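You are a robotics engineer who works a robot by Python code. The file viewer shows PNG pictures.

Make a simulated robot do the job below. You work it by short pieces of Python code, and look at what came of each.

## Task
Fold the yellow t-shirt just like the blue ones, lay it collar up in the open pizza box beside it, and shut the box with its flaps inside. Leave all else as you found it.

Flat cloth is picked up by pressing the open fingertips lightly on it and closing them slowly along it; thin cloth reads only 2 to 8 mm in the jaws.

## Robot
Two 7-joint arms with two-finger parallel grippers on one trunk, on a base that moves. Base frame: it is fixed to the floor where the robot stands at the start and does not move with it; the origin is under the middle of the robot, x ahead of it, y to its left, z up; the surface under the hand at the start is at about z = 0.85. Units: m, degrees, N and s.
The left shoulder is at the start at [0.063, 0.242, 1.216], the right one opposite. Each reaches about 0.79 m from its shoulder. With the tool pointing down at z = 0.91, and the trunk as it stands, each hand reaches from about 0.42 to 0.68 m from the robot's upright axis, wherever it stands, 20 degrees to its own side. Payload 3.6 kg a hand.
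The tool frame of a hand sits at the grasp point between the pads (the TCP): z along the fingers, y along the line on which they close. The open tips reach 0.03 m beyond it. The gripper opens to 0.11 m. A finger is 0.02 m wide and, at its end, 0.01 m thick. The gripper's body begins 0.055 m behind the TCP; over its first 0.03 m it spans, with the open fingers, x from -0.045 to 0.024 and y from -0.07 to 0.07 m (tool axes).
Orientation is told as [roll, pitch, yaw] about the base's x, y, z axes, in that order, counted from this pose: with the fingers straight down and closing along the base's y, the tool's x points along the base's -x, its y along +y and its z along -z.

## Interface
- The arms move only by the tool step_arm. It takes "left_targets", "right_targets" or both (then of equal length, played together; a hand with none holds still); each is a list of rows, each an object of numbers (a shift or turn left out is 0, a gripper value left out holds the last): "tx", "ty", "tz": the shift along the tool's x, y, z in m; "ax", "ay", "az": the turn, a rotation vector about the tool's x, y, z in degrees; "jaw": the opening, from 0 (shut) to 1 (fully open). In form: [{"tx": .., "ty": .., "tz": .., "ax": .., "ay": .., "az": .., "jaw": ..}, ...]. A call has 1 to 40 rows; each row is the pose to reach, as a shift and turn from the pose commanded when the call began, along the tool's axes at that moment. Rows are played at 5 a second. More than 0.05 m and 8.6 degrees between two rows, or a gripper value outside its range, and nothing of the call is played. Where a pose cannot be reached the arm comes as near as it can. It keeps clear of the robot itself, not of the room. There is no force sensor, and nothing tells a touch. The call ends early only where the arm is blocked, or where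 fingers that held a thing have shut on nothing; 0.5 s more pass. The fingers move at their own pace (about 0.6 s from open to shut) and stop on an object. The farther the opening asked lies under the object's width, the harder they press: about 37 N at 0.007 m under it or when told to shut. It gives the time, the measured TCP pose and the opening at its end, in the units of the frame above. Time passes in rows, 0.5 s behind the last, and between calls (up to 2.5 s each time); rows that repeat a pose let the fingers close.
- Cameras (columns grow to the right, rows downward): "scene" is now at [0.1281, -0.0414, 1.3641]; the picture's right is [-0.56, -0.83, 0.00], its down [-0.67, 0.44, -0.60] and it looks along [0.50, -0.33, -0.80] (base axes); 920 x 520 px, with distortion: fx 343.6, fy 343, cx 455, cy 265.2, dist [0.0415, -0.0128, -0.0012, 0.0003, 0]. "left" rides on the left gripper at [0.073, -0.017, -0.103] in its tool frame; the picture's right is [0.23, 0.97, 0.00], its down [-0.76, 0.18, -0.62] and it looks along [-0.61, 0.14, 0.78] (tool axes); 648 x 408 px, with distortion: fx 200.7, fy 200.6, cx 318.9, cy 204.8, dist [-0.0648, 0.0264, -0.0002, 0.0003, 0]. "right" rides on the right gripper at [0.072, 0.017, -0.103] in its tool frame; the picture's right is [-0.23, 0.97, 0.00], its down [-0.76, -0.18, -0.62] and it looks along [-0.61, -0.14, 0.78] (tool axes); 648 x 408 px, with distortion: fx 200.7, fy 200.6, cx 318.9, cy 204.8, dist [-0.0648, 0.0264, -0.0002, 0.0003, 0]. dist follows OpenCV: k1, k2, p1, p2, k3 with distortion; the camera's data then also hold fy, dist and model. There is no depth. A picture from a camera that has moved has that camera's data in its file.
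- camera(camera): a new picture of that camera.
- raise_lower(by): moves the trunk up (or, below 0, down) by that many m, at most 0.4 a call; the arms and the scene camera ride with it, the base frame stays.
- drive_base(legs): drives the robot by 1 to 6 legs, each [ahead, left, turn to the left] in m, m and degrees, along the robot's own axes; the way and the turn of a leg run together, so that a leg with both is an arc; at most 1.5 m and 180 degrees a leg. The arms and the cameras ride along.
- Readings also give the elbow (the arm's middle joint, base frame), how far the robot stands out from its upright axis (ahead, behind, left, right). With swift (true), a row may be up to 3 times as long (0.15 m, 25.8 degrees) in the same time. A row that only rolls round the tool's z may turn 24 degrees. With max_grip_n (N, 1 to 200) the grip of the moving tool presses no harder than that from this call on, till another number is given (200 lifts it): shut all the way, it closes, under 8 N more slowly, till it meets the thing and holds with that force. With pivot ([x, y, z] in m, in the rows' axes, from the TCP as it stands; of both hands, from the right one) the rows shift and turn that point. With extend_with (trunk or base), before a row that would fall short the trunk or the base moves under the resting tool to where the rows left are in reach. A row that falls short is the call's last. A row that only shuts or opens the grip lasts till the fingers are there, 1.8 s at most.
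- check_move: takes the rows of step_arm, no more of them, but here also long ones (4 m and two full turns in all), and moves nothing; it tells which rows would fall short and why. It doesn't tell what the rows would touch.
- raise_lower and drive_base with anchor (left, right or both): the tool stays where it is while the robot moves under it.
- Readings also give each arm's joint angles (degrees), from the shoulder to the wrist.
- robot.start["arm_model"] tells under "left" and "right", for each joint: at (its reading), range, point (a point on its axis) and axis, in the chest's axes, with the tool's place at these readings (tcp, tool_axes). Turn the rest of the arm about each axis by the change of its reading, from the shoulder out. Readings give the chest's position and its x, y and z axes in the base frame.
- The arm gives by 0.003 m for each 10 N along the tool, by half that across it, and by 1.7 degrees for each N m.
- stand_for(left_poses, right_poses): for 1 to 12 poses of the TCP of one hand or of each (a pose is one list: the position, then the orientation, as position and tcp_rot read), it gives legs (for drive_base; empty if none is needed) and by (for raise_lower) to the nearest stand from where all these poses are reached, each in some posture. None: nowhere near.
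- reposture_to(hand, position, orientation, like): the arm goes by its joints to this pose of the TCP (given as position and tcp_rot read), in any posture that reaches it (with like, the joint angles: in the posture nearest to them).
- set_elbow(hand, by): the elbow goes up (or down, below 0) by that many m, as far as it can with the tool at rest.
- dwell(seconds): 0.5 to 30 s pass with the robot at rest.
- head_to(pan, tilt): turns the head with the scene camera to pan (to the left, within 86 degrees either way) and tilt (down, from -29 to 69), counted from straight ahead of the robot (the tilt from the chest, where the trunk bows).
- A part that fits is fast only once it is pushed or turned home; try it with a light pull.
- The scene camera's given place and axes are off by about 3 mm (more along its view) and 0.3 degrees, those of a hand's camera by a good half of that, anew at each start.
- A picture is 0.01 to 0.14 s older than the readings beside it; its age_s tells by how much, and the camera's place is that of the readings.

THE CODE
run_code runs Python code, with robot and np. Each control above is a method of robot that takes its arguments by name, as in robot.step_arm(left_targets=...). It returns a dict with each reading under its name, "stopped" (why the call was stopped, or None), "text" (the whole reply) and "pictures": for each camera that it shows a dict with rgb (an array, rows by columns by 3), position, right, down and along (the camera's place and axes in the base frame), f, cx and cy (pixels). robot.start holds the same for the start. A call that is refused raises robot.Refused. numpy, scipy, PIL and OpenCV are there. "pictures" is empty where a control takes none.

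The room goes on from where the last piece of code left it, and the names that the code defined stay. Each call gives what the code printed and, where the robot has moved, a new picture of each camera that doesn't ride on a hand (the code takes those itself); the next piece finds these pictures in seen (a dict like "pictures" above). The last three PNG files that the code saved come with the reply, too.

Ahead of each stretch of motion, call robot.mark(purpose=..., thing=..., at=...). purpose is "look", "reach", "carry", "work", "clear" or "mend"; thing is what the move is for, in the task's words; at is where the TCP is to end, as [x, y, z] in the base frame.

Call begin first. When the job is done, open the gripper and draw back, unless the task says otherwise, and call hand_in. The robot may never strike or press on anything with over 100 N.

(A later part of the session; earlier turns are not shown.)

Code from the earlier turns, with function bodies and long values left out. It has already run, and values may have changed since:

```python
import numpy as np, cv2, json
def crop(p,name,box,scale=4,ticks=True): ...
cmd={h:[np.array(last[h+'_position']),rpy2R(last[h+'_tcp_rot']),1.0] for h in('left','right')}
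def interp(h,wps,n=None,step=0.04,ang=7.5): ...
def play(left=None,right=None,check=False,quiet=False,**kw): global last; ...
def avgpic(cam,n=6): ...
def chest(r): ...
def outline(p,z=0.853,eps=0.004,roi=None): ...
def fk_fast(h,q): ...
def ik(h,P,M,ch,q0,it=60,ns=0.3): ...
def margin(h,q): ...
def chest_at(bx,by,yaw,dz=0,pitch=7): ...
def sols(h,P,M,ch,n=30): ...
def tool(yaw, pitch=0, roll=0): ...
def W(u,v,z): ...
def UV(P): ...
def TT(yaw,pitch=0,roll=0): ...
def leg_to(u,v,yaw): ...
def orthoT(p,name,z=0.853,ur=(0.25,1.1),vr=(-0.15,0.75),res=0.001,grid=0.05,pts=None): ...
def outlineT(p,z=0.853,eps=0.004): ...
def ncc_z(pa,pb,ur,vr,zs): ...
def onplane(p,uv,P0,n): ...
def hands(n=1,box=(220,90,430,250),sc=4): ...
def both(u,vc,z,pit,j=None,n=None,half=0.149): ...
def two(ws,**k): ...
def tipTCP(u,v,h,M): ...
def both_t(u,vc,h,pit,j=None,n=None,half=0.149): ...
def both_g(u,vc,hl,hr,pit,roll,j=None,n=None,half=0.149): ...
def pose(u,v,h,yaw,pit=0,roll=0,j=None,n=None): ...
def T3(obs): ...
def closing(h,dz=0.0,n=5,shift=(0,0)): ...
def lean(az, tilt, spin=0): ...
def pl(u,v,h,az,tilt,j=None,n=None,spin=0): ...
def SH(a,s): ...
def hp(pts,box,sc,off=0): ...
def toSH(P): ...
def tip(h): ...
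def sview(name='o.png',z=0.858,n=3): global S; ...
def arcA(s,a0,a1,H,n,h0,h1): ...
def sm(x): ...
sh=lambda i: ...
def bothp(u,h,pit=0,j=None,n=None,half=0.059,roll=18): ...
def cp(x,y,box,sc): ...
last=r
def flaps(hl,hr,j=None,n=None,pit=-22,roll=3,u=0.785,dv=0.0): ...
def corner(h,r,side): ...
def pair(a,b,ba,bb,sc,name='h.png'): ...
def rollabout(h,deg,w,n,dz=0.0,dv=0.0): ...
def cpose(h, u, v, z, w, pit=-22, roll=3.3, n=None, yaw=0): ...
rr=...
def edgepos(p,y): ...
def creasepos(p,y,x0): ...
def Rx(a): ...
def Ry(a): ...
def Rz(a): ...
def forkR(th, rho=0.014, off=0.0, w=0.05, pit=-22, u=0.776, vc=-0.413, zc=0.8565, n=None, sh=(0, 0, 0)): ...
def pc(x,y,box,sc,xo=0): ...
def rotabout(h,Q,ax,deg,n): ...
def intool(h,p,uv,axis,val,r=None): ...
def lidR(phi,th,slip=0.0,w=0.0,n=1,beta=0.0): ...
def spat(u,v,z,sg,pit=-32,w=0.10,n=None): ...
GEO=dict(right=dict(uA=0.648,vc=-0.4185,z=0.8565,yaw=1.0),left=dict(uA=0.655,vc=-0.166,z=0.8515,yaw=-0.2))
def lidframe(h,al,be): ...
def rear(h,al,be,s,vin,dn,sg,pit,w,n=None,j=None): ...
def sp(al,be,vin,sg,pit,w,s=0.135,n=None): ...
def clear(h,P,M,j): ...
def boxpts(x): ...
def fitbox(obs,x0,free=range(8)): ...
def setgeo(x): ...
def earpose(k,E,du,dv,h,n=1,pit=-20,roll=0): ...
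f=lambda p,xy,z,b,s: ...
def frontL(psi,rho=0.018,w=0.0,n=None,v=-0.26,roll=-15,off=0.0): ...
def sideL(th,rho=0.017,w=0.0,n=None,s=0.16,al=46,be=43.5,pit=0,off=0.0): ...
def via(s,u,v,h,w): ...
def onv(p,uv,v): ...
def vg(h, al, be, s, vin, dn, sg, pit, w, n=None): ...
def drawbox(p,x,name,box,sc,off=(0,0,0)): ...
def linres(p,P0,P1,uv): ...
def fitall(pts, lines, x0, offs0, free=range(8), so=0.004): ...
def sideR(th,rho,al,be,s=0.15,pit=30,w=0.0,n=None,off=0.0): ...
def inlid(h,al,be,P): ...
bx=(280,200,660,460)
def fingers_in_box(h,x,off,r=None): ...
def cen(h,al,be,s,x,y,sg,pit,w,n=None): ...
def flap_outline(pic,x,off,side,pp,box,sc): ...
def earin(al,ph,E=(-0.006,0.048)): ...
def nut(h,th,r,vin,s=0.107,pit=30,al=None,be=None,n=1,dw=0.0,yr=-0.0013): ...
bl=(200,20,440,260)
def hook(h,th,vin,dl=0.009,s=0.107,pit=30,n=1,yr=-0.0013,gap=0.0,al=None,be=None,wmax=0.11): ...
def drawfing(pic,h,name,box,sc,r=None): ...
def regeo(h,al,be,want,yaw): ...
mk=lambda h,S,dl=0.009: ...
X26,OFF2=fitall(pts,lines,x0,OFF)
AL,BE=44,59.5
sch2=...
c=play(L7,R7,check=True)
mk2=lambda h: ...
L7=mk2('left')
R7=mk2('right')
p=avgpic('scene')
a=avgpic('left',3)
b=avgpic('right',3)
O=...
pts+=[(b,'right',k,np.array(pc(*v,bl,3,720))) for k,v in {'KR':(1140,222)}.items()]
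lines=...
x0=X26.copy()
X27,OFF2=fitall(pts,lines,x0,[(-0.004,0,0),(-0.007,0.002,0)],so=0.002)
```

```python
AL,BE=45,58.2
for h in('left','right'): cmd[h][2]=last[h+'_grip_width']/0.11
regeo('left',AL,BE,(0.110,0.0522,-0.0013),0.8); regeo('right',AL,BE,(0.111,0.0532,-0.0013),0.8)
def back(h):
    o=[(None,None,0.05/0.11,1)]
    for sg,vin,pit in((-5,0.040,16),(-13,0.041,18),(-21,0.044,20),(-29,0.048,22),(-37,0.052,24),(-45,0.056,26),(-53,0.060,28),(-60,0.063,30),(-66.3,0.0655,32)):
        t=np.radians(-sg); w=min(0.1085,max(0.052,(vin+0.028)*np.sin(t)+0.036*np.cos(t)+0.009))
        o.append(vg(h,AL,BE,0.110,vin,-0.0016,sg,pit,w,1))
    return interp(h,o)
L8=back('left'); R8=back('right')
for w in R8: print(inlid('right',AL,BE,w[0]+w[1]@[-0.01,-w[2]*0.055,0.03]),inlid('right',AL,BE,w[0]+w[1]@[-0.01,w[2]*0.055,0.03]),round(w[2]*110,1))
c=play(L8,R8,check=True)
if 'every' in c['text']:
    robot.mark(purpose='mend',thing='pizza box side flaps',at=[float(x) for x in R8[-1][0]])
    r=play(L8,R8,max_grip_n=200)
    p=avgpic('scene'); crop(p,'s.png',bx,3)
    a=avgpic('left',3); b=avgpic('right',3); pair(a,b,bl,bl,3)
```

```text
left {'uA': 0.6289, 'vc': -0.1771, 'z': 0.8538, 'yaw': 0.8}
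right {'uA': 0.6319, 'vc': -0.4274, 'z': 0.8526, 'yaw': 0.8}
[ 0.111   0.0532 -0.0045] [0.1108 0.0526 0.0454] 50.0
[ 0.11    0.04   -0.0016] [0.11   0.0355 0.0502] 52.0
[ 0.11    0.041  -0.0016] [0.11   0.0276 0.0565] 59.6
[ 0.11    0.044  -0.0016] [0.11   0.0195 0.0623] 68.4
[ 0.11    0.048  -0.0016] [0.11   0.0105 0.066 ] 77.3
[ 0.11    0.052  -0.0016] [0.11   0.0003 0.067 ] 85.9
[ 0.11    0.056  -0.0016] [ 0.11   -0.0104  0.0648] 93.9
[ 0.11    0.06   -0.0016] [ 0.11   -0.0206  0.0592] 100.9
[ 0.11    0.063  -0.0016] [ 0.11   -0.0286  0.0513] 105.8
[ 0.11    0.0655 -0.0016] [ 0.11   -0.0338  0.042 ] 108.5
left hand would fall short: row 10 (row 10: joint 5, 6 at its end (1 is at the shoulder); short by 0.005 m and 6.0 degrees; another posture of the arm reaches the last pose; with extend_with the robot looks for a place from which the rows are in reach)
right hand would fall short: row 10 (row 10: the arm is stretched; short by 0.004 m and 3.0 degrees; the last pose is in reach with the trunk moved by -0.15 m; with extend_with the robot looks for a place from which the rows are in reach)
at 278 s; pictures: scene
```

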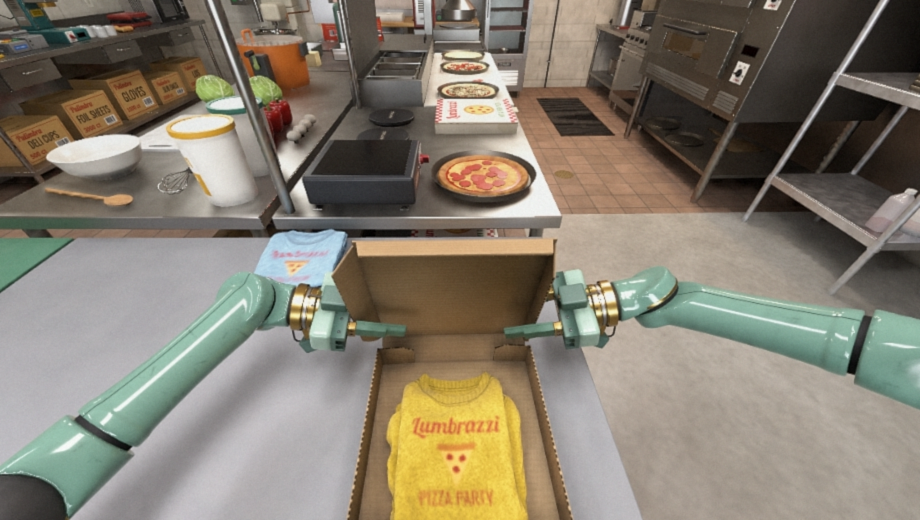

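```python
def back(h):
    o=[(None,None,0.05/0.11,1)]
    for i,(sg,vin,pit) in enumerate(((-5,0.040,16),(-13,0.040,18),(-21,0.041,20),(-29,0.043,22),(-37,0.045,24.5),(-45,0.047,27),(-53,0.049,29.5),(-61,0.049,32))):
        t=np.radians(-sg); w=min(0.1085,max(0.052,(vin+0.028)*np.sin(t)+0.036*np.cos(t)+0.009))
        o.append(vg(h,AL+0.5*i/7,BE+2.8*i/7,0.110,vin,-0.0016,sg,pit,w,1))
    return interp(h,o)
L8=back('left'); R8=back('right')
w=R8[-1]; print(inlid('right',45.5,61,w[0]+w[1]@[-0.01,-w[2]*0.055,0.03]),inlid('right',45.5,61,w[0]+w[1]@[-0.01,w[2]*0.055,0.03]),round(w[2]*110,1))
for th,vin in((53,0.060),(63,0.061),(74,0.062),(85,0.062),(96,0.061),(107,0.059),(118,0.057),(129,0.055),(140,0.0535),(151,0.053),(161,0.053)):
    hook('left',th,vin,dl=0.0105); print(th,vin,hook.last)
c=play(L8,R8,check=True)
if 'every' in c['text']:
    AL,BE=45.5,61
    robot.mark(purpose='mend',thing='pizza box side flaps',at=[float(x) for x in R8[-1][0]])
    r=play(L8,R8,max_grip_n=200)
    p=avgpic('scene'); crop(p,'s.png',bx,3)
    a=avgpic('left',3); b=avgpic('right',3); pair(a,b,bl,bl,3)
```

```text
[ 0.11    0.049  -0.0016] [ 0.11   -0.033   0.0439] 93.8
53 0.06 (np.float64(61.6), np.float64(0.0935))
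63 0.061 (np.float64(57.6), np.float64(0.0903))
74 0.062 (np.float64(53.4), np.float64(0.0859))
85 0.062 (np.float64(48.9), np.float64(0.0798))
96 0.061 (np.float64(44.0), np.float64(0.0723))
107 0.059 (np.float64(38.3), np.float64(0.0634))
118 0.057 (np.float64(32.1), np.float64(0.0542))
129 0.055 (np.float64(25.3), np.float64(0.0447))
140 0.0535 (np.float64(18.2), np.float64(0.0353))
151 0.053 (np.float64(11.7), np.float64(0.0262))
161 0.053 (np.float64(5.9), np.float64(0.0179))
every row is in reach
t 281.1 stopped None
  left [0.6219, -0.2191, 1.0022] [10.7, -43.5, -162.8] w 0.0924 q [76.8, 17.0, -63.3, 45.3, 159.9, -143.1, -65.4] elb [0.468, -0.0309, 1.1459]
  right [0.6035, -0.4828, 1.0026] [-10.8, -43.2, 155.8] w 0.0924 q [95.9, 13.1, -119.4, 39.6, -71.3, 120.4, 1.3] elb [0.4328, -0.626, 1.2189]
  base [0.0877, -0.3066, -4.9] chest [0.1307, -0.3113, 1.2369] [0.9905, -0.0866, -0.1069] trunk [-0.35, 0.413] out [0.69, 0.31, 0.38, 0.36]
  err left [ 1.2  0.4 -1.4] mm 0.6 deg
  err right [0.3 0.2 0.1] mm 0.3 deg
at 281 s; pictures: scene, s.png, h.png
```

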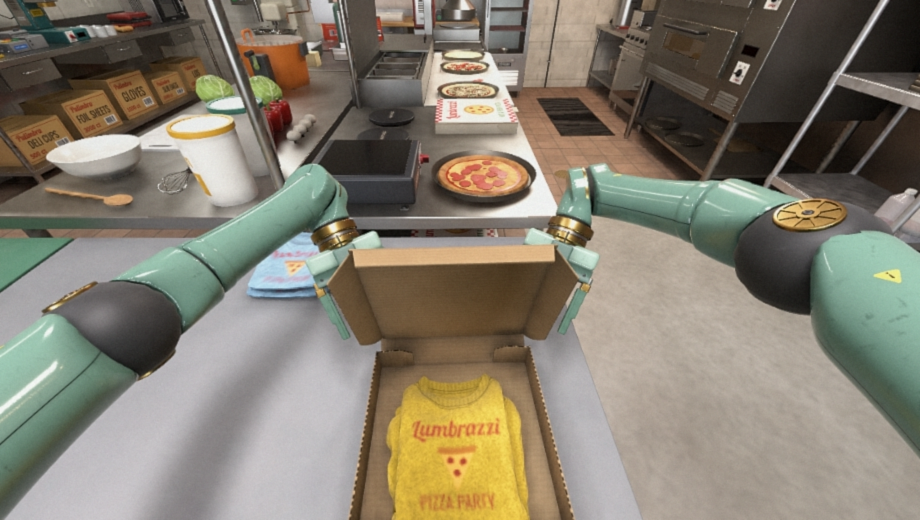

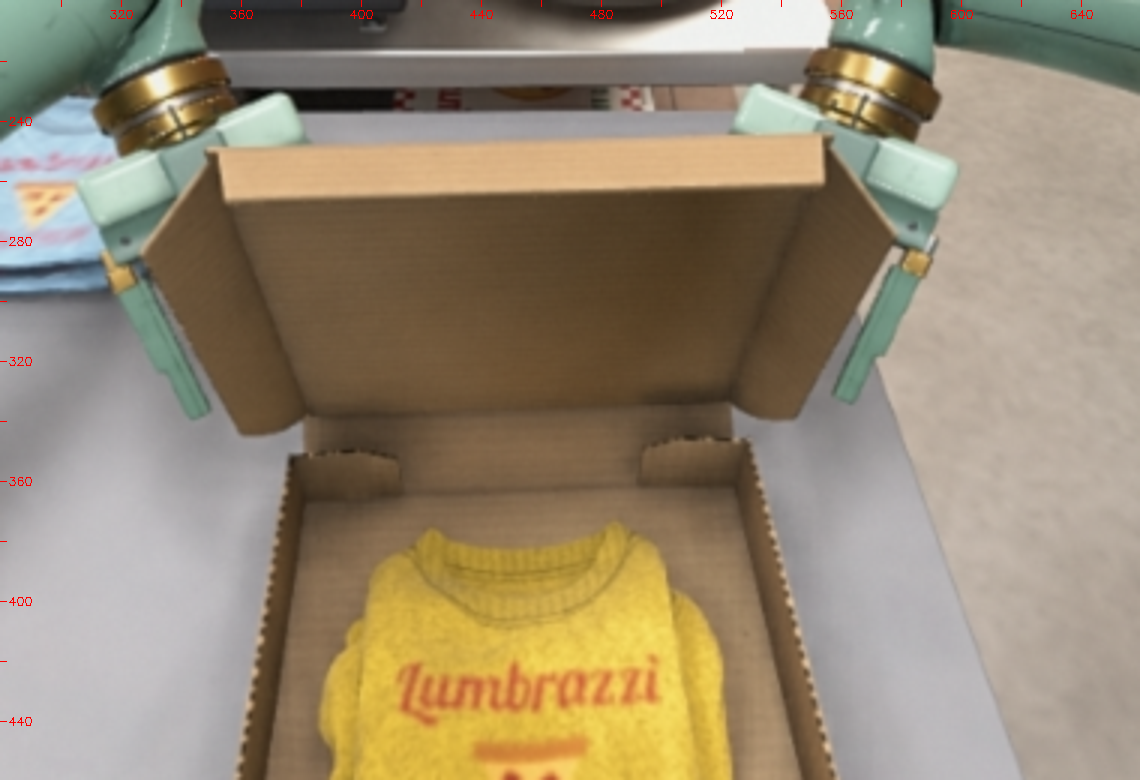

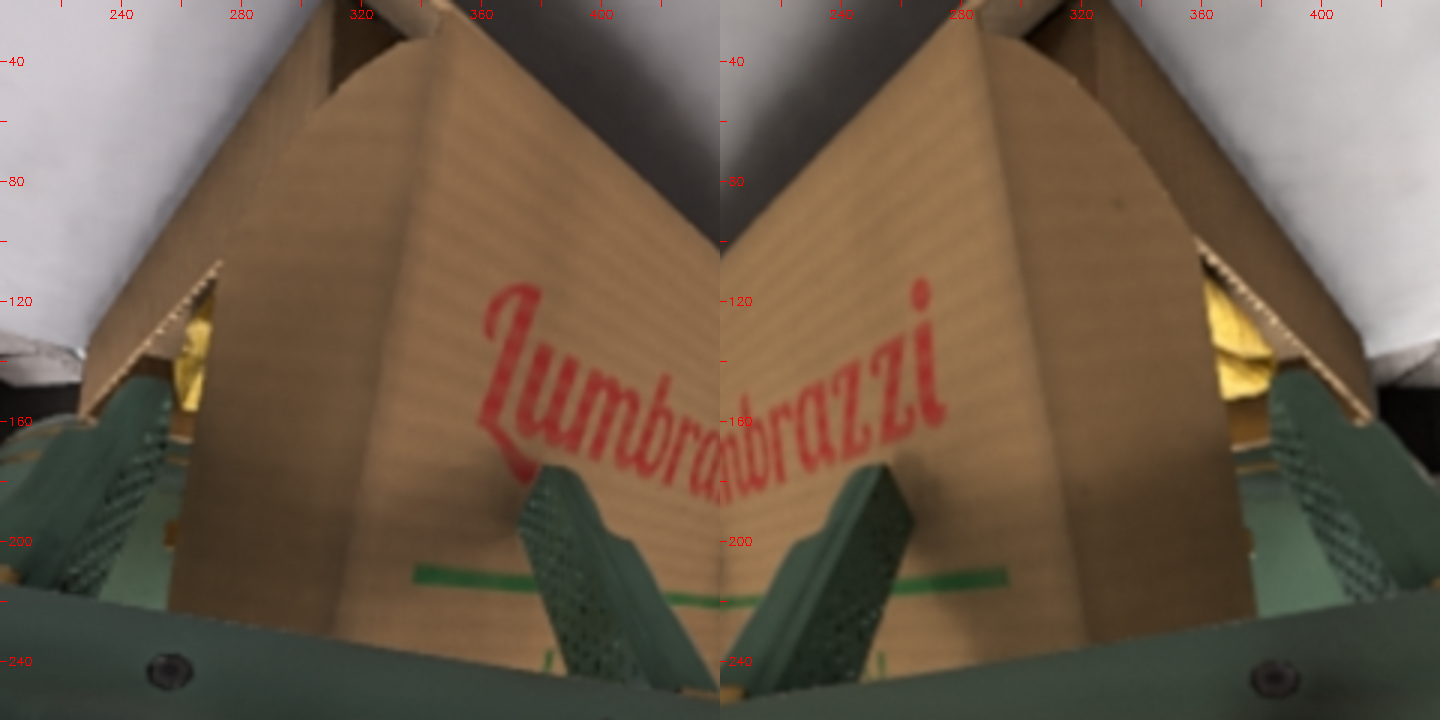

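```python
O={'CL':(206,149),'CR':(832,136),'EL':(226,201),'ER':(823,184),'FL':(144,254),'FR':(894,234),'KL':(241,435),'KR':(797,417),'BL':(305,418),'BR':(730,403),'WL':(290,458),'WR':(748,440)}
pts=[(p,'scene',k,np.array(pc(*v,bx,3))) for k,v in O.items()]
pts+=[(a,'left',k,np.array(pc(*v,bl,3))) for k,v in {'BL':(443,3)}.items()]
lines=[(a,'left','KL','FL',np.array(pc(*v,bl,3))) for v in((213,300),(170,600))]+[(a,'left','NL','cL',np.array(pc(*v,bl,3))) for v in((433,100),(378,400),(335,630))]+[(a,'left','BL','BR',np.array(pc(715,248,bl,3)))]
lines+=[(b,'right','KR','FR',np.array(pc(*v,bl,3,720))) for v in((1205,300),(1256,605))]+[(b,'right','NR','cR',np.array(pc(*v,bl,3,720))) for v in((988,100),(1045,400),(1090,635))]+[(b,'right','BL','BR',np.array(pc(*v,bl,3,720))) for v in((725,250),(962,5))]
x0=X27.copy(); x0[6]=55
X28,OFF2=fitall(pts,lines,x0,[(-0.004,0,0),(-0.007,0.002,0)],so=0.003)
fingers_in_box('left',X28,OFF2[0]); fingers_in_box('right',X28,OFF2[1])
```

```text
uA 0.6325 v0 -0.3019 yaw 2.0 alpha 42.7 beta 62.2 (phi 104.8) L 50.3 R 54.1 front 61.5 tilt 0.0 rms 0.66 offs mm [-4.5 -0.3  4.8 -8.3  1.7  1.9]
left rear [([0.1058, 0.0514, -0.0012], 'r 0.0514 ang -178.6'), ([0.089, 0.0465, -0.0109], 'r 0.0478 ang -166.8')]
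left front [([0.1045, -0.0301, 0.0423], 'r 0.0519 ang 54.6'), ([0.0877, -0.035, 0.0326], 'r 0.0478 ang 43.0')]
right rear [([0.1091, 0.0494, -0.0011], 'r 0.0494 ang -178.7'), ([0.0924, 0.044, -0.0107], 'r 0.0453 ang -166.3')]
right front [([0.1084, -0.0306, 0.0451], 'r 0.0545 ang 55.9'), ([0.0917, -0.036, 0.0355], 'r 0.0506 ang 44.7')]
at 281 s; pictures: none, as the robot has not moved
```

```python
AL,BE=43.5,61.3
regeo('left',AL,BE,(0.108,0.0492,-0.0015),1.6); regeo('right',AL,BE,(0.110,0.0485,-0.0012),1.6)
sch3=[(49,0.058,32,-0.0013),(61,0.061,31.5,-0.0018),(73,0.062,31,-0.0024),(85,0.062,30,-0.0028),(96,0.061,29,-0.0028),(104,0.0595,27.5,-0.0026),(112,0.058,26,-0.0024),(120,0.0565,24,-0.002),(128,0.055,22,-0.0018),(136,0.054,20,-0.0016),(144,0.0535,18,-0.0014),(153,0.053,16,-0.0013),(162,0.053,15,-0.0013)]
mk3=lambda h:interp(h,[hook(h,t,v,dl=0.0102,pit=q,yr=y,s=0.109) for t,v,q,y in sch3])
L9=mk3('left'); R9=mk3('right')
for w in R9: print(inlid('right',AL,BE,w[0]+w[1]@[-0.01,-w[2]*0.055,0.03]),inlid('right',AL,BE,w[0]+w[1]@[-0.01,w[2]*0.055,0.03]),round(w[2]*110,1))
c=play(L9,R9,check=True)
if 'every' in c['text']:
    robot.mark(purpose='work',thing='pizza box side flaps',at=[float(x) for x in R9[-1][0]])
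    r=play(L9,R9)
    p=avgpic('scene'); crop(p,'s.png',bx,3)
    a=avgpic('left',3); b=avgpic('right',3); pair(a,b,bl,bl,3)
```

```text
left {'uA': 0.6234, 'vc': -0.1772, 'z': 0.8561, 'yaw': 1.6}
right {'uA': 0.6286, 'vc': -0.4271, 'z': 0.8532, 'yaw': 1.6}
[ 0.109   0.058  -0.0013] [ 0.109  -0.0249  0.0411] 93.1
[ 0.109   0.061  -0.0018] [ 0.109  -0.0169  0.0461] 91.4
[ 0.109   0.062  -0.0024] [ 0.109  -0.0079  0.0494] 87.0
[ 0.109   0.062  -0.0028] [0.109  0.0017 0.0508] 80.7
[ 0.109   0.061  -0.0028] [0.109  0.0107 0.0504] 73.2
[ 0.109   0.0595 -0.0026] [0.109  0.0171 0.049 ] 66.8
[ 0.109   0.058  -0.0024] [0.109  0.0234 0.0467] 60.0
[ 0.109   0.0565 -0.002 ] [0.109  0.0294 0.0435] 53.0
[ 0.109   0.055  -0.0018] [0.109  0.0349 0.0395] 45.9
[ 0.109   0.054  -0.0016] [0.109  0.0399 0.0348] 39.1
[ 0.109   0.0535 -0.0014] [0.109  0.0442 0.0296] 32.3
[ 0.109   0.053  -0.0013] [0.109  0.0482 0.0229] 24.7
[ 0.109   0.053  -0.0013] [0.109  0.0511 0.0158] 17.2
every row is in reach
STOPPED time: 284.1
left_position: [0.6121, -0.2462, 0.9918]
left_tcp_rot: [41.1, -68.3, -138.6]
left_grip_width: 0.0159
left_joint angles: [44.0, 32.3, -38.0, 80.3, 138.5, -80.8, -67.9]
left_elbow: [0.3691, 0.0631, 1.034]
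right_position: [0.5994, -0.4561, 0.9907]
right_tcp_rot: [-42.3, -68.1, 134.0]
right_grip_width: 0.0165
right_joint angles: [77.2, 40.2, -95.3, 74.1, -32.9, 64.7, 43.0]
right_elbow: [0.3539, -0.7529, 1.149]
left joints allow a turn about the tool's z of: [150.0, -260.0]
right joints allow a turn about the tool's z of: [160.0, -230.0]
trunk travel left (down, up): [-0.351, 0.412]
robot x, y, heading: [0.0877, -0.3066, -4.9]
stands out: [0.59, 0.31, 0.47, 0.49]
chest position: [0.13, -0.3112, 1.2372]
chest axes: [[0.9906, -0.0866, -0.1061], [0.0871, 0.9962, 0.0002], [0.1057, -0.0094, 0.9944]]
head pan, tilt: [-0.1, 40.0]
stopped in row 13 (left hand): the held thing left the tool; the commanded pose is now the measured one
t 284.1 stopped stopped in row 13 (left hand): the held thing left the tool; the commanded pose is now the measured one
  left [0.6121, -0.2462, 0.9918] [41.1, -68.3, -138.6] w 0.0159 q [44.0, 32.3, -38.0, 80.3, 138.5, -80.8, -67.9] elb [0.3691, 0.0631, 1.034]
  right [0.5994, -0.4561, 0.9907] [-42.3, -68.1, 134.0] w 0.0165 q [77.2, 40.2, -95.3, 74.1, -32.9, 64.7, 43.0] elb [0.3539, -0.7529, 1.149]
  base [0.0877, -0.3066, -4.9] chest [0.13, -0.3112, 1.2372] [0.9906, -0.0866, -0.1061] trunk [-0.351, 0.412] out [0.59, 0.31, 0.47, 0.49]
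  err left [0. 0. 0.] mm 0.0 deg
  err right [0. 0. 0.] mm 0.0 deg
at 284 s; pictures: scene, s.png, h.png
```

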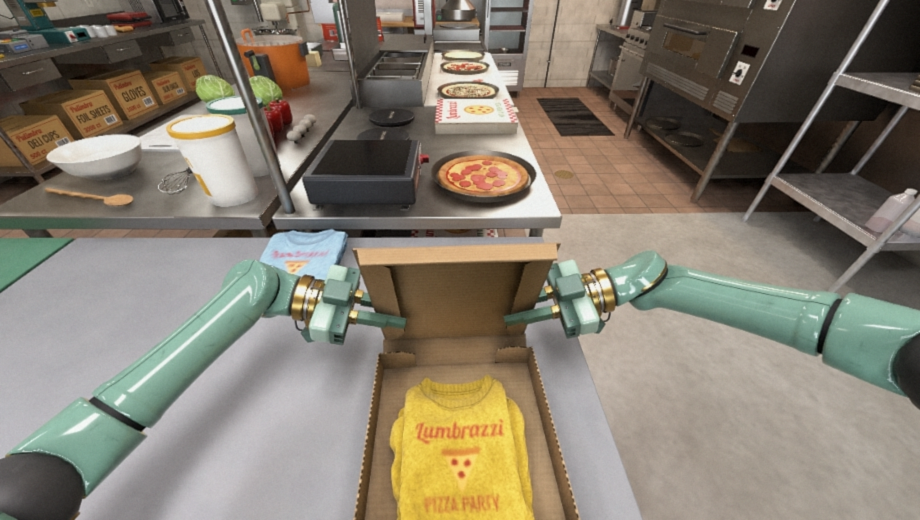

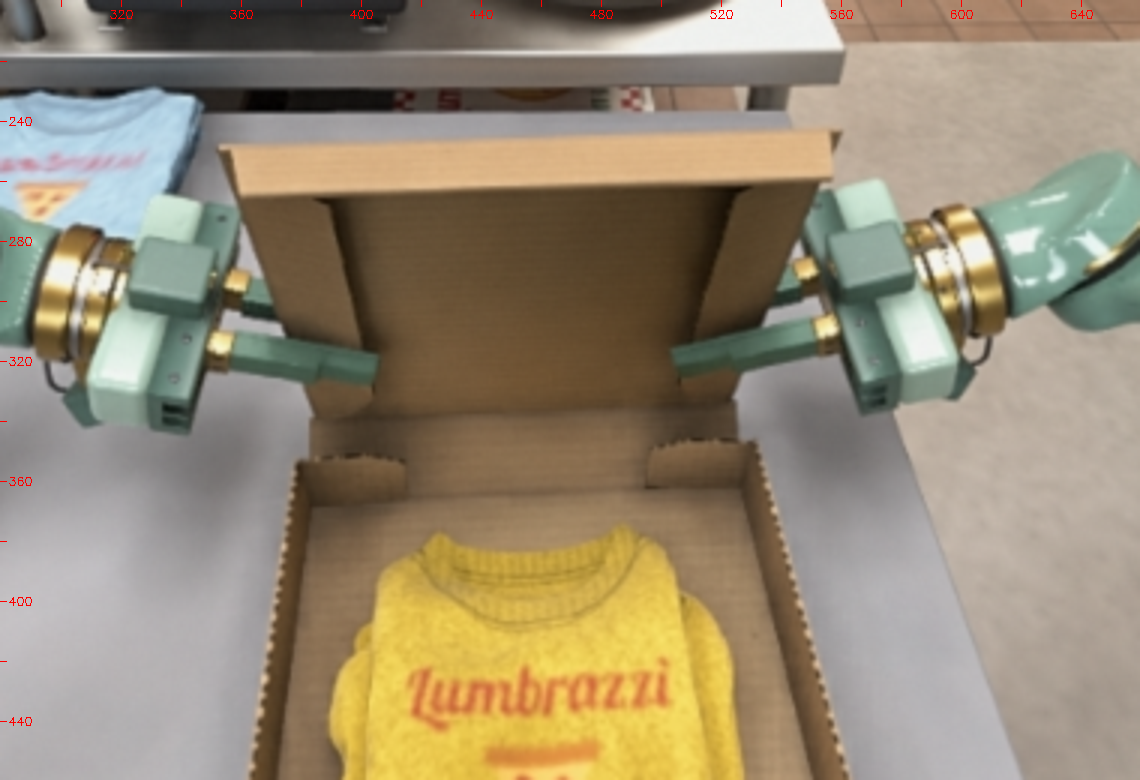

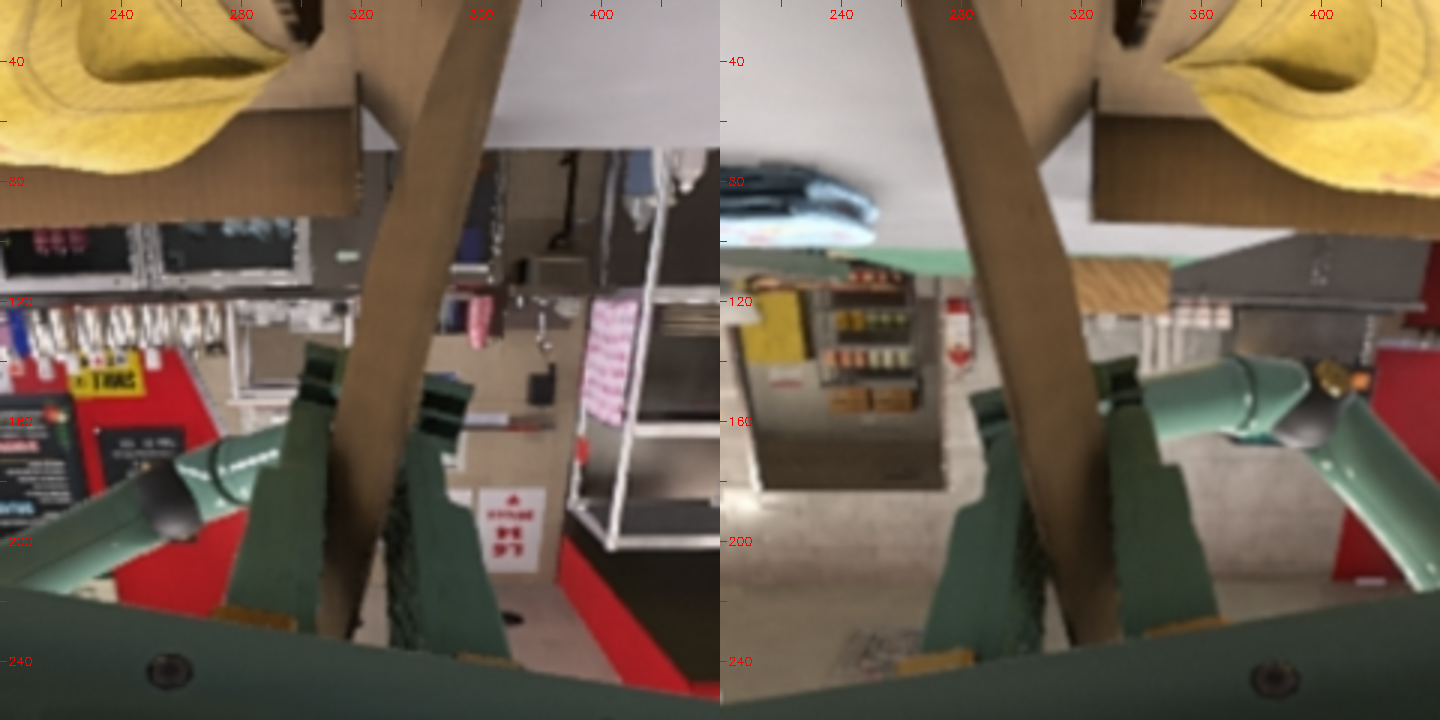

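```python
for h in('left','right'): cmd[h][2]=last[h+'_grip_width']/0.11
cmd['left'][0]=cmd['left'][0]
regeo('left',AL,BE,(0.109,0.053,-0.0013),2.4); regeo('right',AL,BE,(0.109,0.053,-0.0013),2.4)
GEO['left']['uA']-=0.0012; GEO['left']['z']+=0.0012
fin=lambda h:interp(h,[cen(h,AL,BE,0.0993,0.0504,0.0028,-1,15,0.0,1),cen(h,AL,BE,0.0993,0.0504,0.0028,-1,15,0.0,2)])
robot.mark(purpose='work',thing='pizza box side flaps',at=[float(x) for x in fin('right')[-1][0]])
r=play(fin('left'),fin('right'),max_grip_n=20)
p=avgpic('scene'); crop(p,'s.png',bx,3)
a=avgpic('left',3); b=avgpic('right',3); pair(a,b,bl,bl,3)
```

```text
left {'uA': 0.6223, 'vc': -0.177, 'z': 0.8545, 'yaw': 2.4}
right {'uA': 0.629, 'vc': -0.4286, 'z': 0.8536, 'yaw': 2.4}
t 285.1 stopped None
  left [0.6121, -0.2464, 0.9927] [45.1, -68.9, -136.3] w 0.0081 q [39.7, 33.5, -35.5, 85.9, 133.2, -72.1, -67.8] elb [0.352, 0.071, 1.024]
  right [0.6014, -0.4556, 0.9914] [-44.1, -68.9, 131.2] w 0.0081 q [75.5, 42.3, -93.7, 78.0, -30.1, 57.8, 45.6] elb [0.345, -0.7619, 1.146]
  base [0.0877, -0.3066, -4.9] chest [0.1307, -0.3111, 1.2373] [0.9905, -0.0866, -0.1067] trunk [-0.351, 0.412] out [0.58, 0.31, 0.48, 0.5]
  err left [ 0.9  0.5 -0.4] mm 0.1 deg
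  err right [ 0.5 -0.1  0.4] mm 0.4 deg
at 285 s; pictures: scene, s.png, h.png
```

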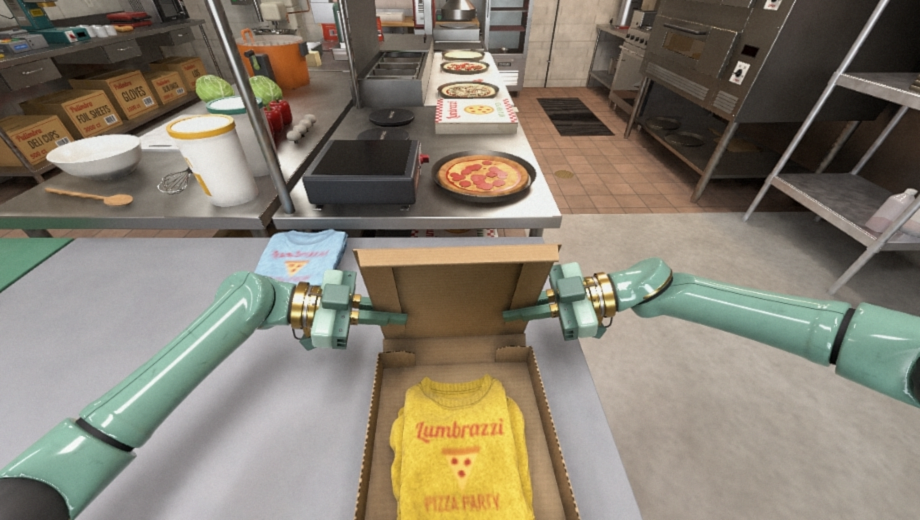

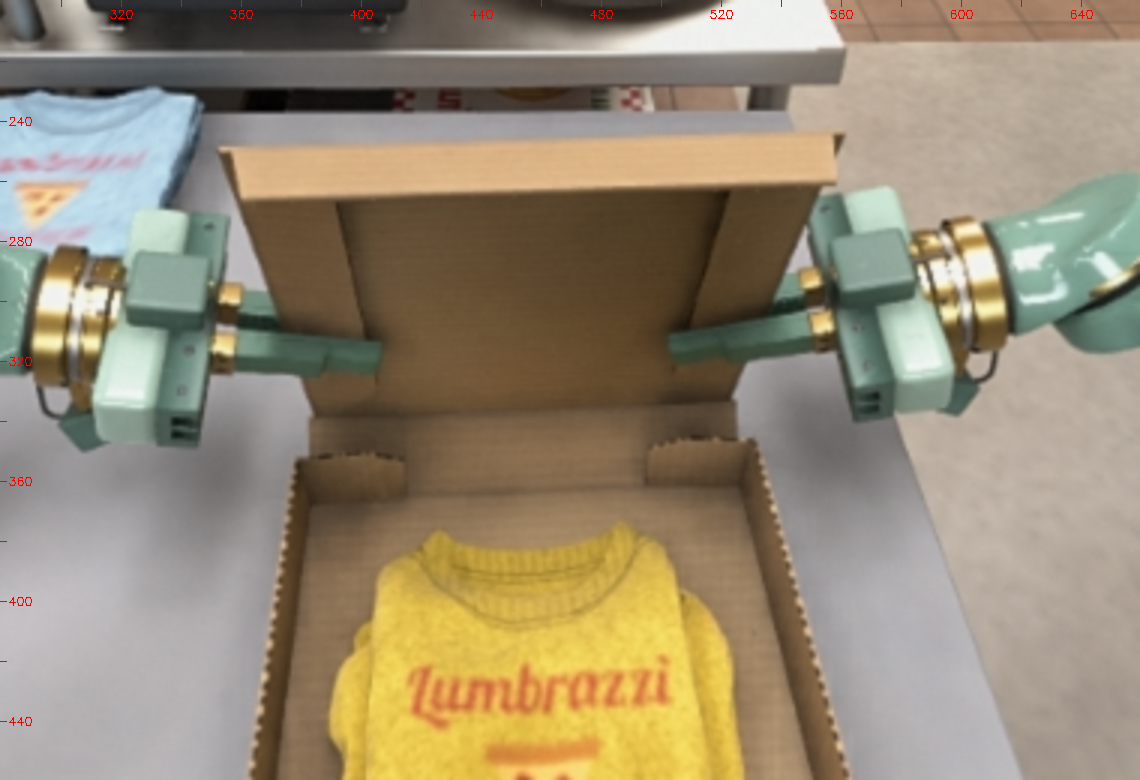

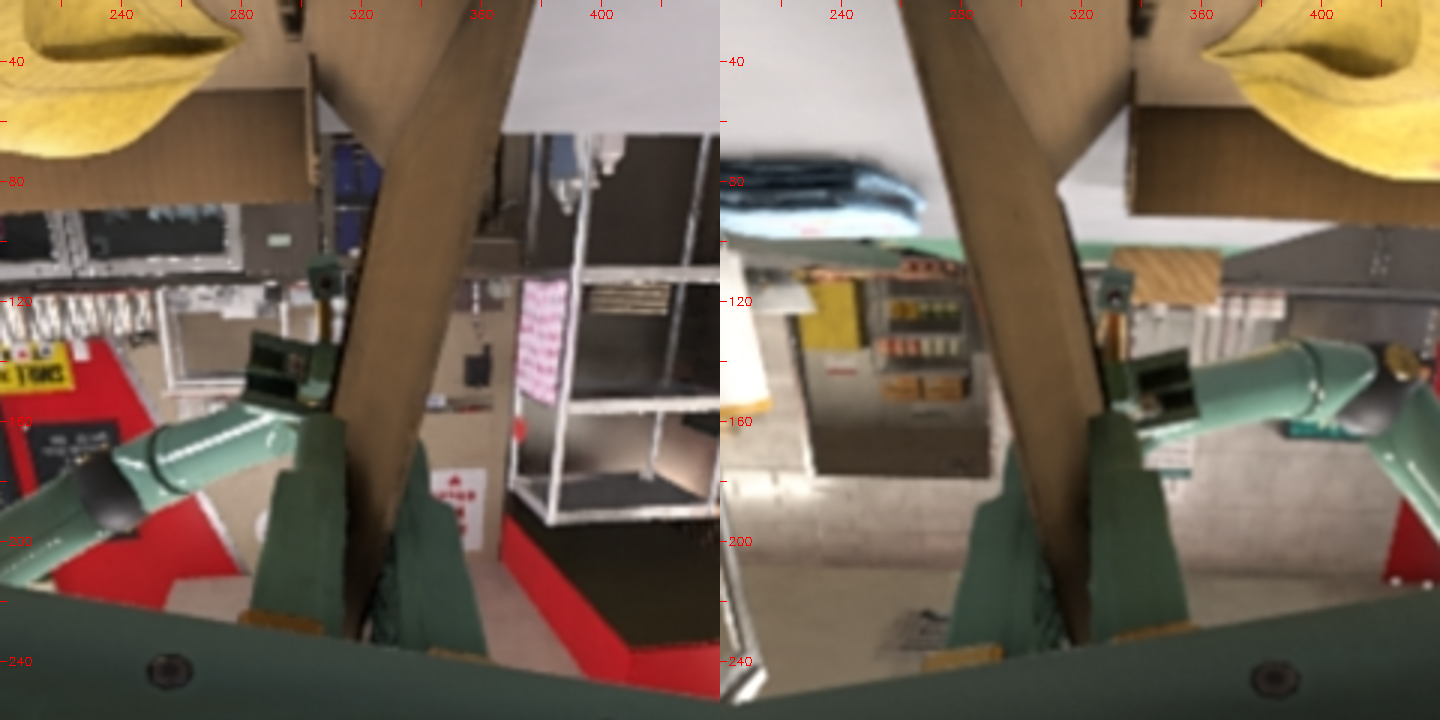

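```python
rr=robot.camera(camera='scene'); print(rr['left_grip_width'],rr['right_grip_width'],rr['time'])
O={'CL':(220,150),'CR':(844,135),'EL':(243,199),'ER':(836,184),'BL':(310,418),'BR':(736,400),'WL':(297,460),'WR':(755,440)}
pts=[(p,'scene',k,np.array(pc(*v,bx,3))) for k,v in O.items()]
pts+=[(a,'left',k,np.array(pc(*v,bl,3))) for k,v in {'WR':(316,205),'BR':(383,168)}.items()]
pts+=[(b,'right',k,np.array(pc(*v,bl,3,720))) for k,v in {'WL':(1133,213),'BL':(1057,182)}.items()]
lines=[(p,'scene','WL','TL',np.array(pc(253,775,bx,3))),(p,'scene','WR','TR',np.array(pc(847,775,bx,3)))]
lines+=[(a,'left','NL','cL',np.array(pc(*v,bl,3))) for v in((522,20),(450,300),(358,630))]+[(b,'right','NR','cR',np.array(pc(*v,bl,3,720))) for v in((908,20),(990,300),(1076,640))]
x0=X28.copy(); x0[5:7]=174
X29,OFF2=fitall(pts,lines,x0,[(-0.004,0,0.001),(-0.007,0.002,0.001)],so=0.002,free=[0,1,2,3,4,7])
fingers_in_box('left',X29,OFF2[0]); fingers_in_box('right',X29,OFF2[1])
fingers_in_box('left',X29,[0,0,0]); fingers_in_box('right',X29,[0,0,0])
drawbox(p,X29,'s.png',bx,3); drawfing(p,'left','s.png',bx,3); drawfing(p,'right','s.png',bx,3)
drawbox(a,X29,'h.png',bl,4,OFF2[0]);drawbox(b,X29,'g.png',bl,4,OFF2[1])
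```

```text
Traceback (most recent call last):
  File "code172", line 1, in <module>
    rr=robot.camera(camera='scene'); print(rr['left_grip_width'],rr['right_grip_width'],rr['time'])
                                           ~~^^^^^^^^^^^^^^^^^^^
KeyError: 'left_grip_width'
at 285 s; pictures: none, as the robot has not moved
```

```python
O={'CL':(220,150),'CR':(844,135),'EL':(243,199),'ER':(836,184),'BL':(310,418),'BR':(736,400),'WL':(297,460),'WR':(755,440)}
pts=[(p,'scene',k,np.array(pc(*v,bx,3))) for k,v in O.items()]
pts+=[(a,'left',k,np.array(pc(*v,bl,3))) for k,v in {'WR':(316,205),'BR':(383,168)}.items()]
pts+=[(b,'right',k,np.array(pc(*v,bl,3,720))) for k,v in {'WL':(1133,213),'BL':(1057,182)}.items()]
lines=[(p,'scene','WL','TL',np.array(pc(253,775,bx,3))),(p,'scene','WR','TR',np.array(pc(847,775,bx,3)))]
lines+=[(a,'left','NL','cL',np.array(pc(*v,bl,3))) for v in((522,20),(450,300),(358,630))]+[(b,'right','NR','cR',np.array(pc(*v,bl,3,720))) for v in((908,20),(990,300),(1076,640))]
x0=X28.copy(); x0[5:7]=174
X29,OFF2=fitall(pts,lines,x0,[(-0.004,0,0.001),(-0.007,0.002,0.001)],so=0.002,free=[0,1,2,3,4,7])
fingers_in_box('left',X29,OFF2[0]); fingers_in_box('right',X29,OFF2[1])
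fingers_in_box('left',X29,[0,0,0]); fingers_in_box('right',X29,[0,0,0])
p2=avgpic('scene')
drawbox(p2,X29,'s.png',bx,3); drawfing(p,'left','s.png',bx,3); drawfing(p,'right','s.png',bx,3)
a2=avgpic('left',3); b2=avgpic('right',3)
drawbox(a2,X29,'h.png',bl,4,OFF2[0]); drawfing(a2,'left','h.png',bl,4); drawbox(b2,X29,'g.png',bl,4,OFF2[1]); drawfing(b2,'right','g.png',bl,4)
```

```text
uA 0.6325 v0 -0.3062 yaw 2.5 alpha 43.4 beta 61.2 (phi 104.7) L 174.0 R 174.0 front 61.9 tilt 0.0 rms 1.05 offs mm [-3.7  0.3  0.6 -9.5  1.   3.3]
left rear [([0.1112, 0.0519, -0.0006], 'r 0.0519 ang -179.3'), ([0.0919, 0.0467, -0.0007], 'r 0.0467 ang -179.1')]
left front [([0.1112, 0.0517, 0.0075], 'r 0.0523 ang 171.7'), ([0.0919, 0.0466, 0.0074], 'r 0.0471 ang 171.0')]
right rear [([0.1067, 0.0576, -0.0019], 'r 0.0577 ang -178.2'), ([0.0874, 0.0524, -0.0019], 'r 0.0524 ang -177.9')]
right front [([0.1067, 0.0575, 0.0062], 'r 0.0578 ang 173.8'), ([0.0874, 0.0522, 0.0062], 'r 0.0526 ang 173.2')]
left rear [([0.1128, 0.0514, 0.0028], 'r 0.0515 ang 176.8'), ([0.0935, 0.0462, 0.0027], 'r 0.0463 ang 176.7')]
left front [([0.1128, 0.0512, 0.0109], 'r 0.0524 ang 167.9'), ([0.0935, 0.0461, 0.0108], 'r 0.0473 ang 166.8')]
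right rear [([0.1123, 0.0591, 0.0065], 'r 0.0594 ang 173.8'), ([0.093, 0.0538, 0.0064], 'r 0.0542 ang 173.2')]
right front [([0.1123, 0.0589, 0.0146], 'r 0.0607 ang 166.1'), ([0.093, 0.0537, 0.0145], 'r 0.0556 ang 164.9')]
at 285 s; pictures: s.png, h.png, g.png
```

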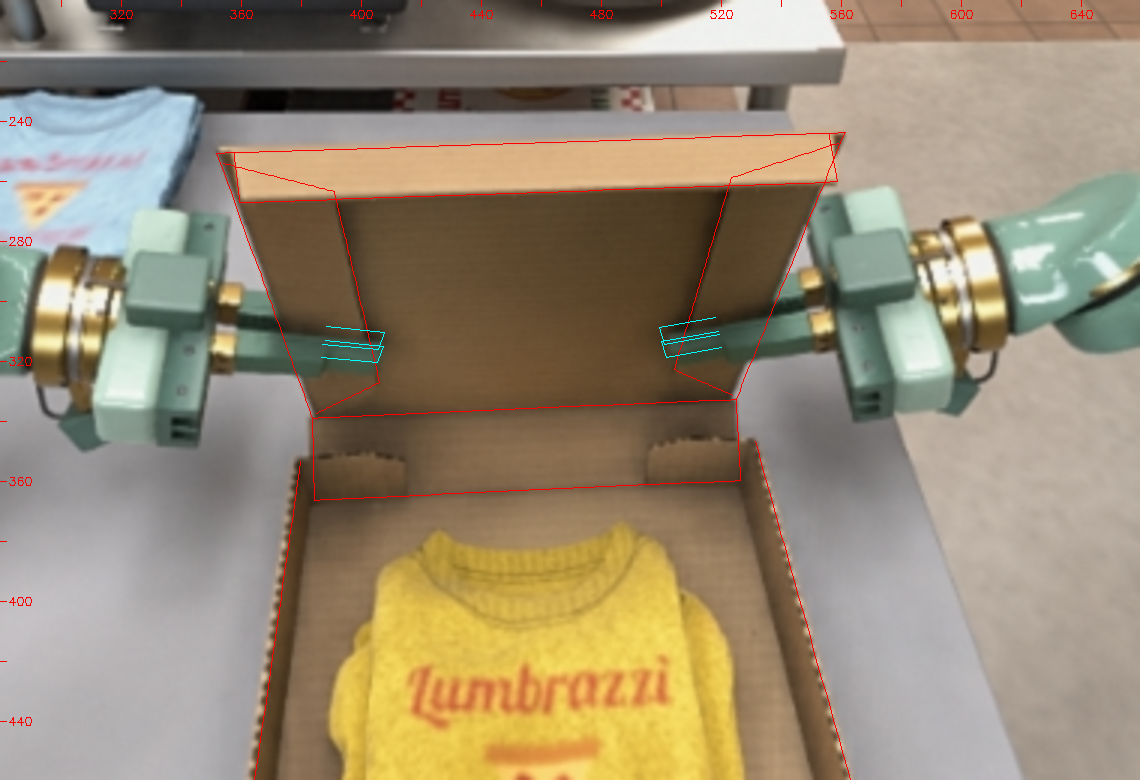

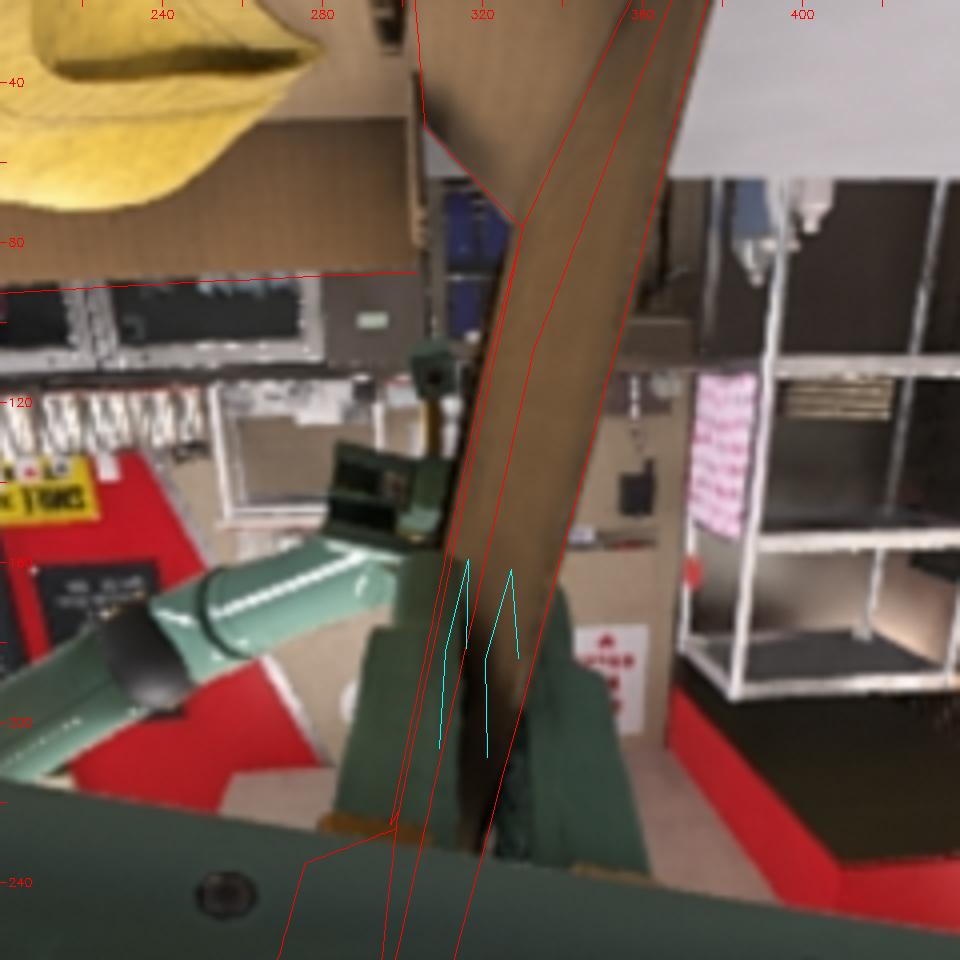

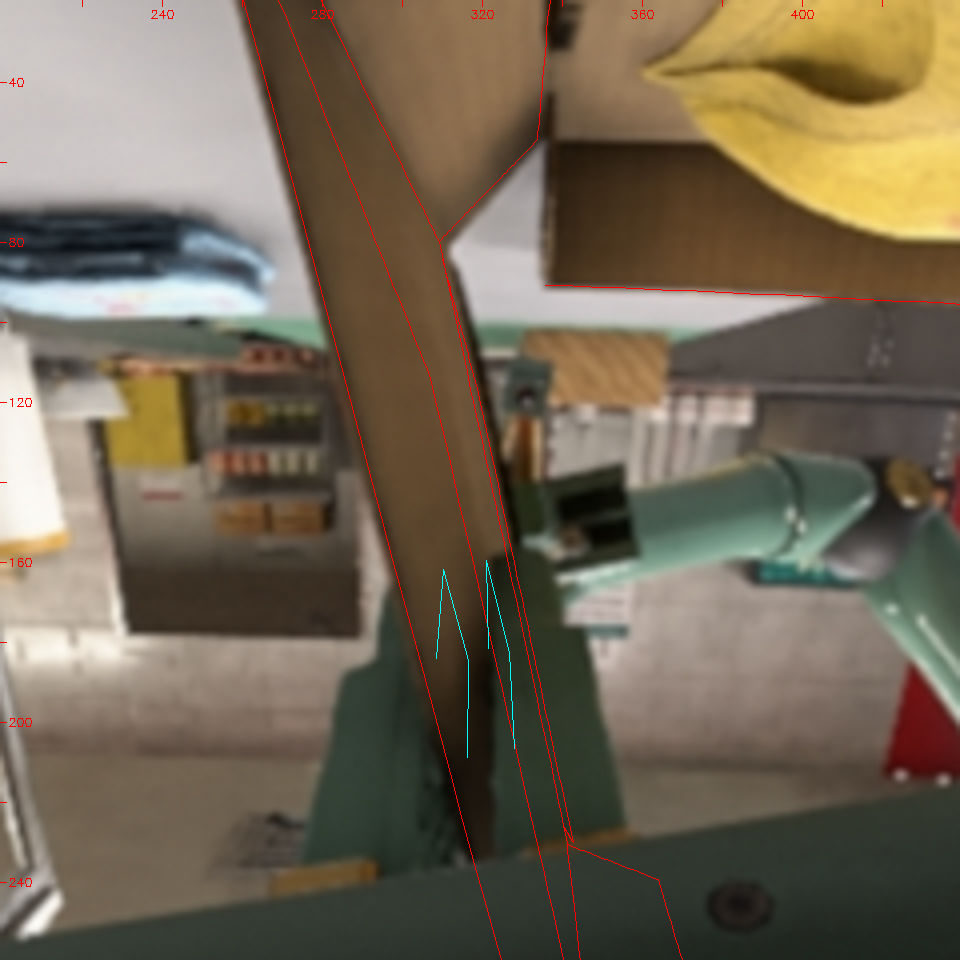

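```python
AL,BE=43.4,61.3
for h in('left','right'): cmd[h][2]=0.0081/0.11
regeo('left',AL,BE,(0.111,0.052,-0.0008),2.5); regeo('right',AL,BE,(0.108,0.056,-0.0015),2.5)
for h in('left','right'): cmd[h][2]=0.0
import copy
G0=copy.deepcopy(GEO); REL={}
for h in GEO:
    Bp,F=lidframe(h,AL,BE); REL[h]=(F.T@(cmd[h][0]-Bp),F.T@cmd[h][1])
def movegeo(du,dv,dyaw,dz=0.0):
    c=np.mean([[G0[h]['uA'],G0[h]['vc'],0] for h in G0],0)
    for h in G0:
        q=c+Rz(dyaw)@(np.array([G0[h]['uA'],G0[h]['vc'],0])-c)+[du,dv,0]
        GEO[h]=dict(uA=q[0],vc=q[1],z=G0[h]['z']+dz,yaw=G0[h]['yaw']+dyaw)
def carry(h,al,be,j=0.0):
    Bp,F=lidframe(h,al,be); return (Bp+F@REL[h][0],F@REL[h][1],j)
DU,DV,DY=0.017,0.008,-2.2
L10=[];R10=[]
for al,be,f in((43.6,64,0.25),(44,68,0.55),(45,72.5,0.85),(49,75,1),(55,76,1),(61,76,1),(67,75.5,1),(72,74,1)):
    movegeo(DU*f,DV*f,DY*f); L10.append(carry('left',al,be)); R10.append(carry('right',al,be))
L11=[];R11=[]
for al,be,dz in((77,70,-0.002),(83,65,-0.003),(89,59,-0.003)):
    movegeo(DU,DV,DY,dz); L11.append(carry('left',al,be)); R11.append(carry('right',al,be))
movegeo(DU,DV,DY)
c=play(L10+L11,R10+R11,check=True)
for h,T in(('left',L10+L11),('right',R10+R11)):
    q=np.array(last[h+'_joint angles'],float)
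    for w in T:
        q,e,ea,J=ik(h,w[0],w[1],chest(last),q,ns=0.02); print(q.round(0),round(e*1000,1),clear(h,*w),UV(w[0]+w[1]@[0.09,0.017*(1 if h=='right' else -1),-0.103]).round(3),UV(J[3]).round(2))
```

```text
left {'uA': 0.6217, 'vc': -0.1781, 'z': 0.8539, 'yaw': 2.5}
right {'uA': 0.6284, 'vc': -0.4316, 'z': 0.8545, 'yaw': 2.5}
every row is in reach
[ 37.  31. -31.  86. 131. -76. -69.] 0.0 [ 0.564 -0.138  0.962] [ 0.629 -0.073  0.93 ] [0.34 0.09 1.01]
[ 35.  29. -27.  86. 128. -78. -72.] 0.0 [ 0.565 -0.135  0.955] [ 0.633 -0.071  0.927] [0.33 0.08 1.  ]
[ 32.  27. -22.  87. 127. -81. -76.] 0.0 [ 0.566 -0.132  0.945] [ 0.637 -0.069  0.925] [0.33 0.07 0.99]
[ 28.  25. -18.  90. 124. -82. -82.] 0.0 [ 0.561 -0.13   0.935] [ 0.634 -0.067  0.922] [0.31 0.07 0.98]
[ 23.  24. -15.  94. 122. -82. -88.] 0.0 [ 0.553 -0.13   0.923] [ 0.627 -0.067  0.92 ] [0.29 0.06 0.97]
[ 19.  22. -12.  97. 120. -82. -94.] 0.0 [ 0.546 -0.13   0.914] [ 0.62  -0.067  0.918] [0.27 0.05 0.96]
[  16.   20.   -9.   99.  119.  -83. -100.] 0.0 [ 0.54  -0.13   0.904] [ 0.613 -0.067  0.916] [0.26 0.04 0.95]
[  14.   18.   -7.  100.  118.  -84. -104.] 0.0 [ 0.536 -0.13   0.898] [ 0.608 -0.068  0.914] [0.25 0.04 0.94]
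[  12.   18.   -6.  101.  118.  -84. -105.] 0.0 [ 0.532 -0.13   0.895] [ 0.604 -0.068  0.913] [0.24 0.03 0.94]
[  11.   17.   -6.  102.  118.  -84. -106.] 0.0 [ 0.527 -0.13   0.893] [ 0.599 -0.068  0.912] [0.23 0.03 0.94]
[  10.   17.   -5.  103.  118.  -85. -106.] 0.0 [ 0.522 -0.13   0.893] [ 0.593 -0.068  0.912] [0.23 0.03 0.94]
[ 73.  43. -90.  80. -32.  55.  44.] 0.0 [ 0.572 -0.468  0.96 ] [ 0.641 -0.528  0.928] [ 0.4  -0.74  1.14]
[ 70.  44. -87.  82. -33.  52.  42.] 0.0 [ 0.57  -0.465  0.953] [ 0.64  -0.526  0.925] [ 0.39 -0.74  1.13]
[ 67.  45. -84.  85. -34.  48.  39.] 0.0 [ 0.567 -0.462  0.943] [ 0.639 -0.524  0.923] [ 0.38 -0.74  1.12]
[ 63.  47. -81.  89. -35.  44.  34.] 0.0 [ 0.56  -0.46   0.933] [ 0.634 -0.522  0.921] [ 0.37 -0.75  1.11]
[ 58.  48. -77.  93. -36.  41.  28.] 0.0 [ 0.552 -0.46   0.922] [ 0.627 -0.522  0.919] [ 0.35 -0.76  1.1 ]
[ 54.  49. -74.  95. -37.  39.  22.] 0.0 [ 0.545 -0.46   0.912] [ 0.62  -0.522  0.917] [ 0.34 -0.76  1.09]
[ 49.  50. -71.  98. -37.  38.  16.] 0.0 [ 0.54  -0.46   0.903] [ 0.614 -0.522  0.915] [ 0.33 -0.76  1.08]
[ 46.  50. -69.  99. -37.  37.  12.] 0.0 [ 0.536 -0.46   0.897] [ 0.609 -0.523  0.914] [ 0.32 -0.77  1.07]
[ 45.  51. -68. 100. -38.  36.  10.] 0.0 [ 0.532 -0.46   0.894] [ 0.605 -0.523  0.912] [ 0.32 -0.77  1.07]
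[ 43.  51. -67. 101. -38.  36.   9.] 0.0 [ 0.527 -0.46   0.892] [ 0.599 -0.523  0.911] [ 0.31 -0.77  1.07]
[ 42.  52. -67. 102. -38.  35.   9.] 0.0 [ 0.522 -0.46   0.893] [ 0.594 -0.523  0.911] [ 0.31 -0.77  1.07]
at 285 s; pictures: scene
```

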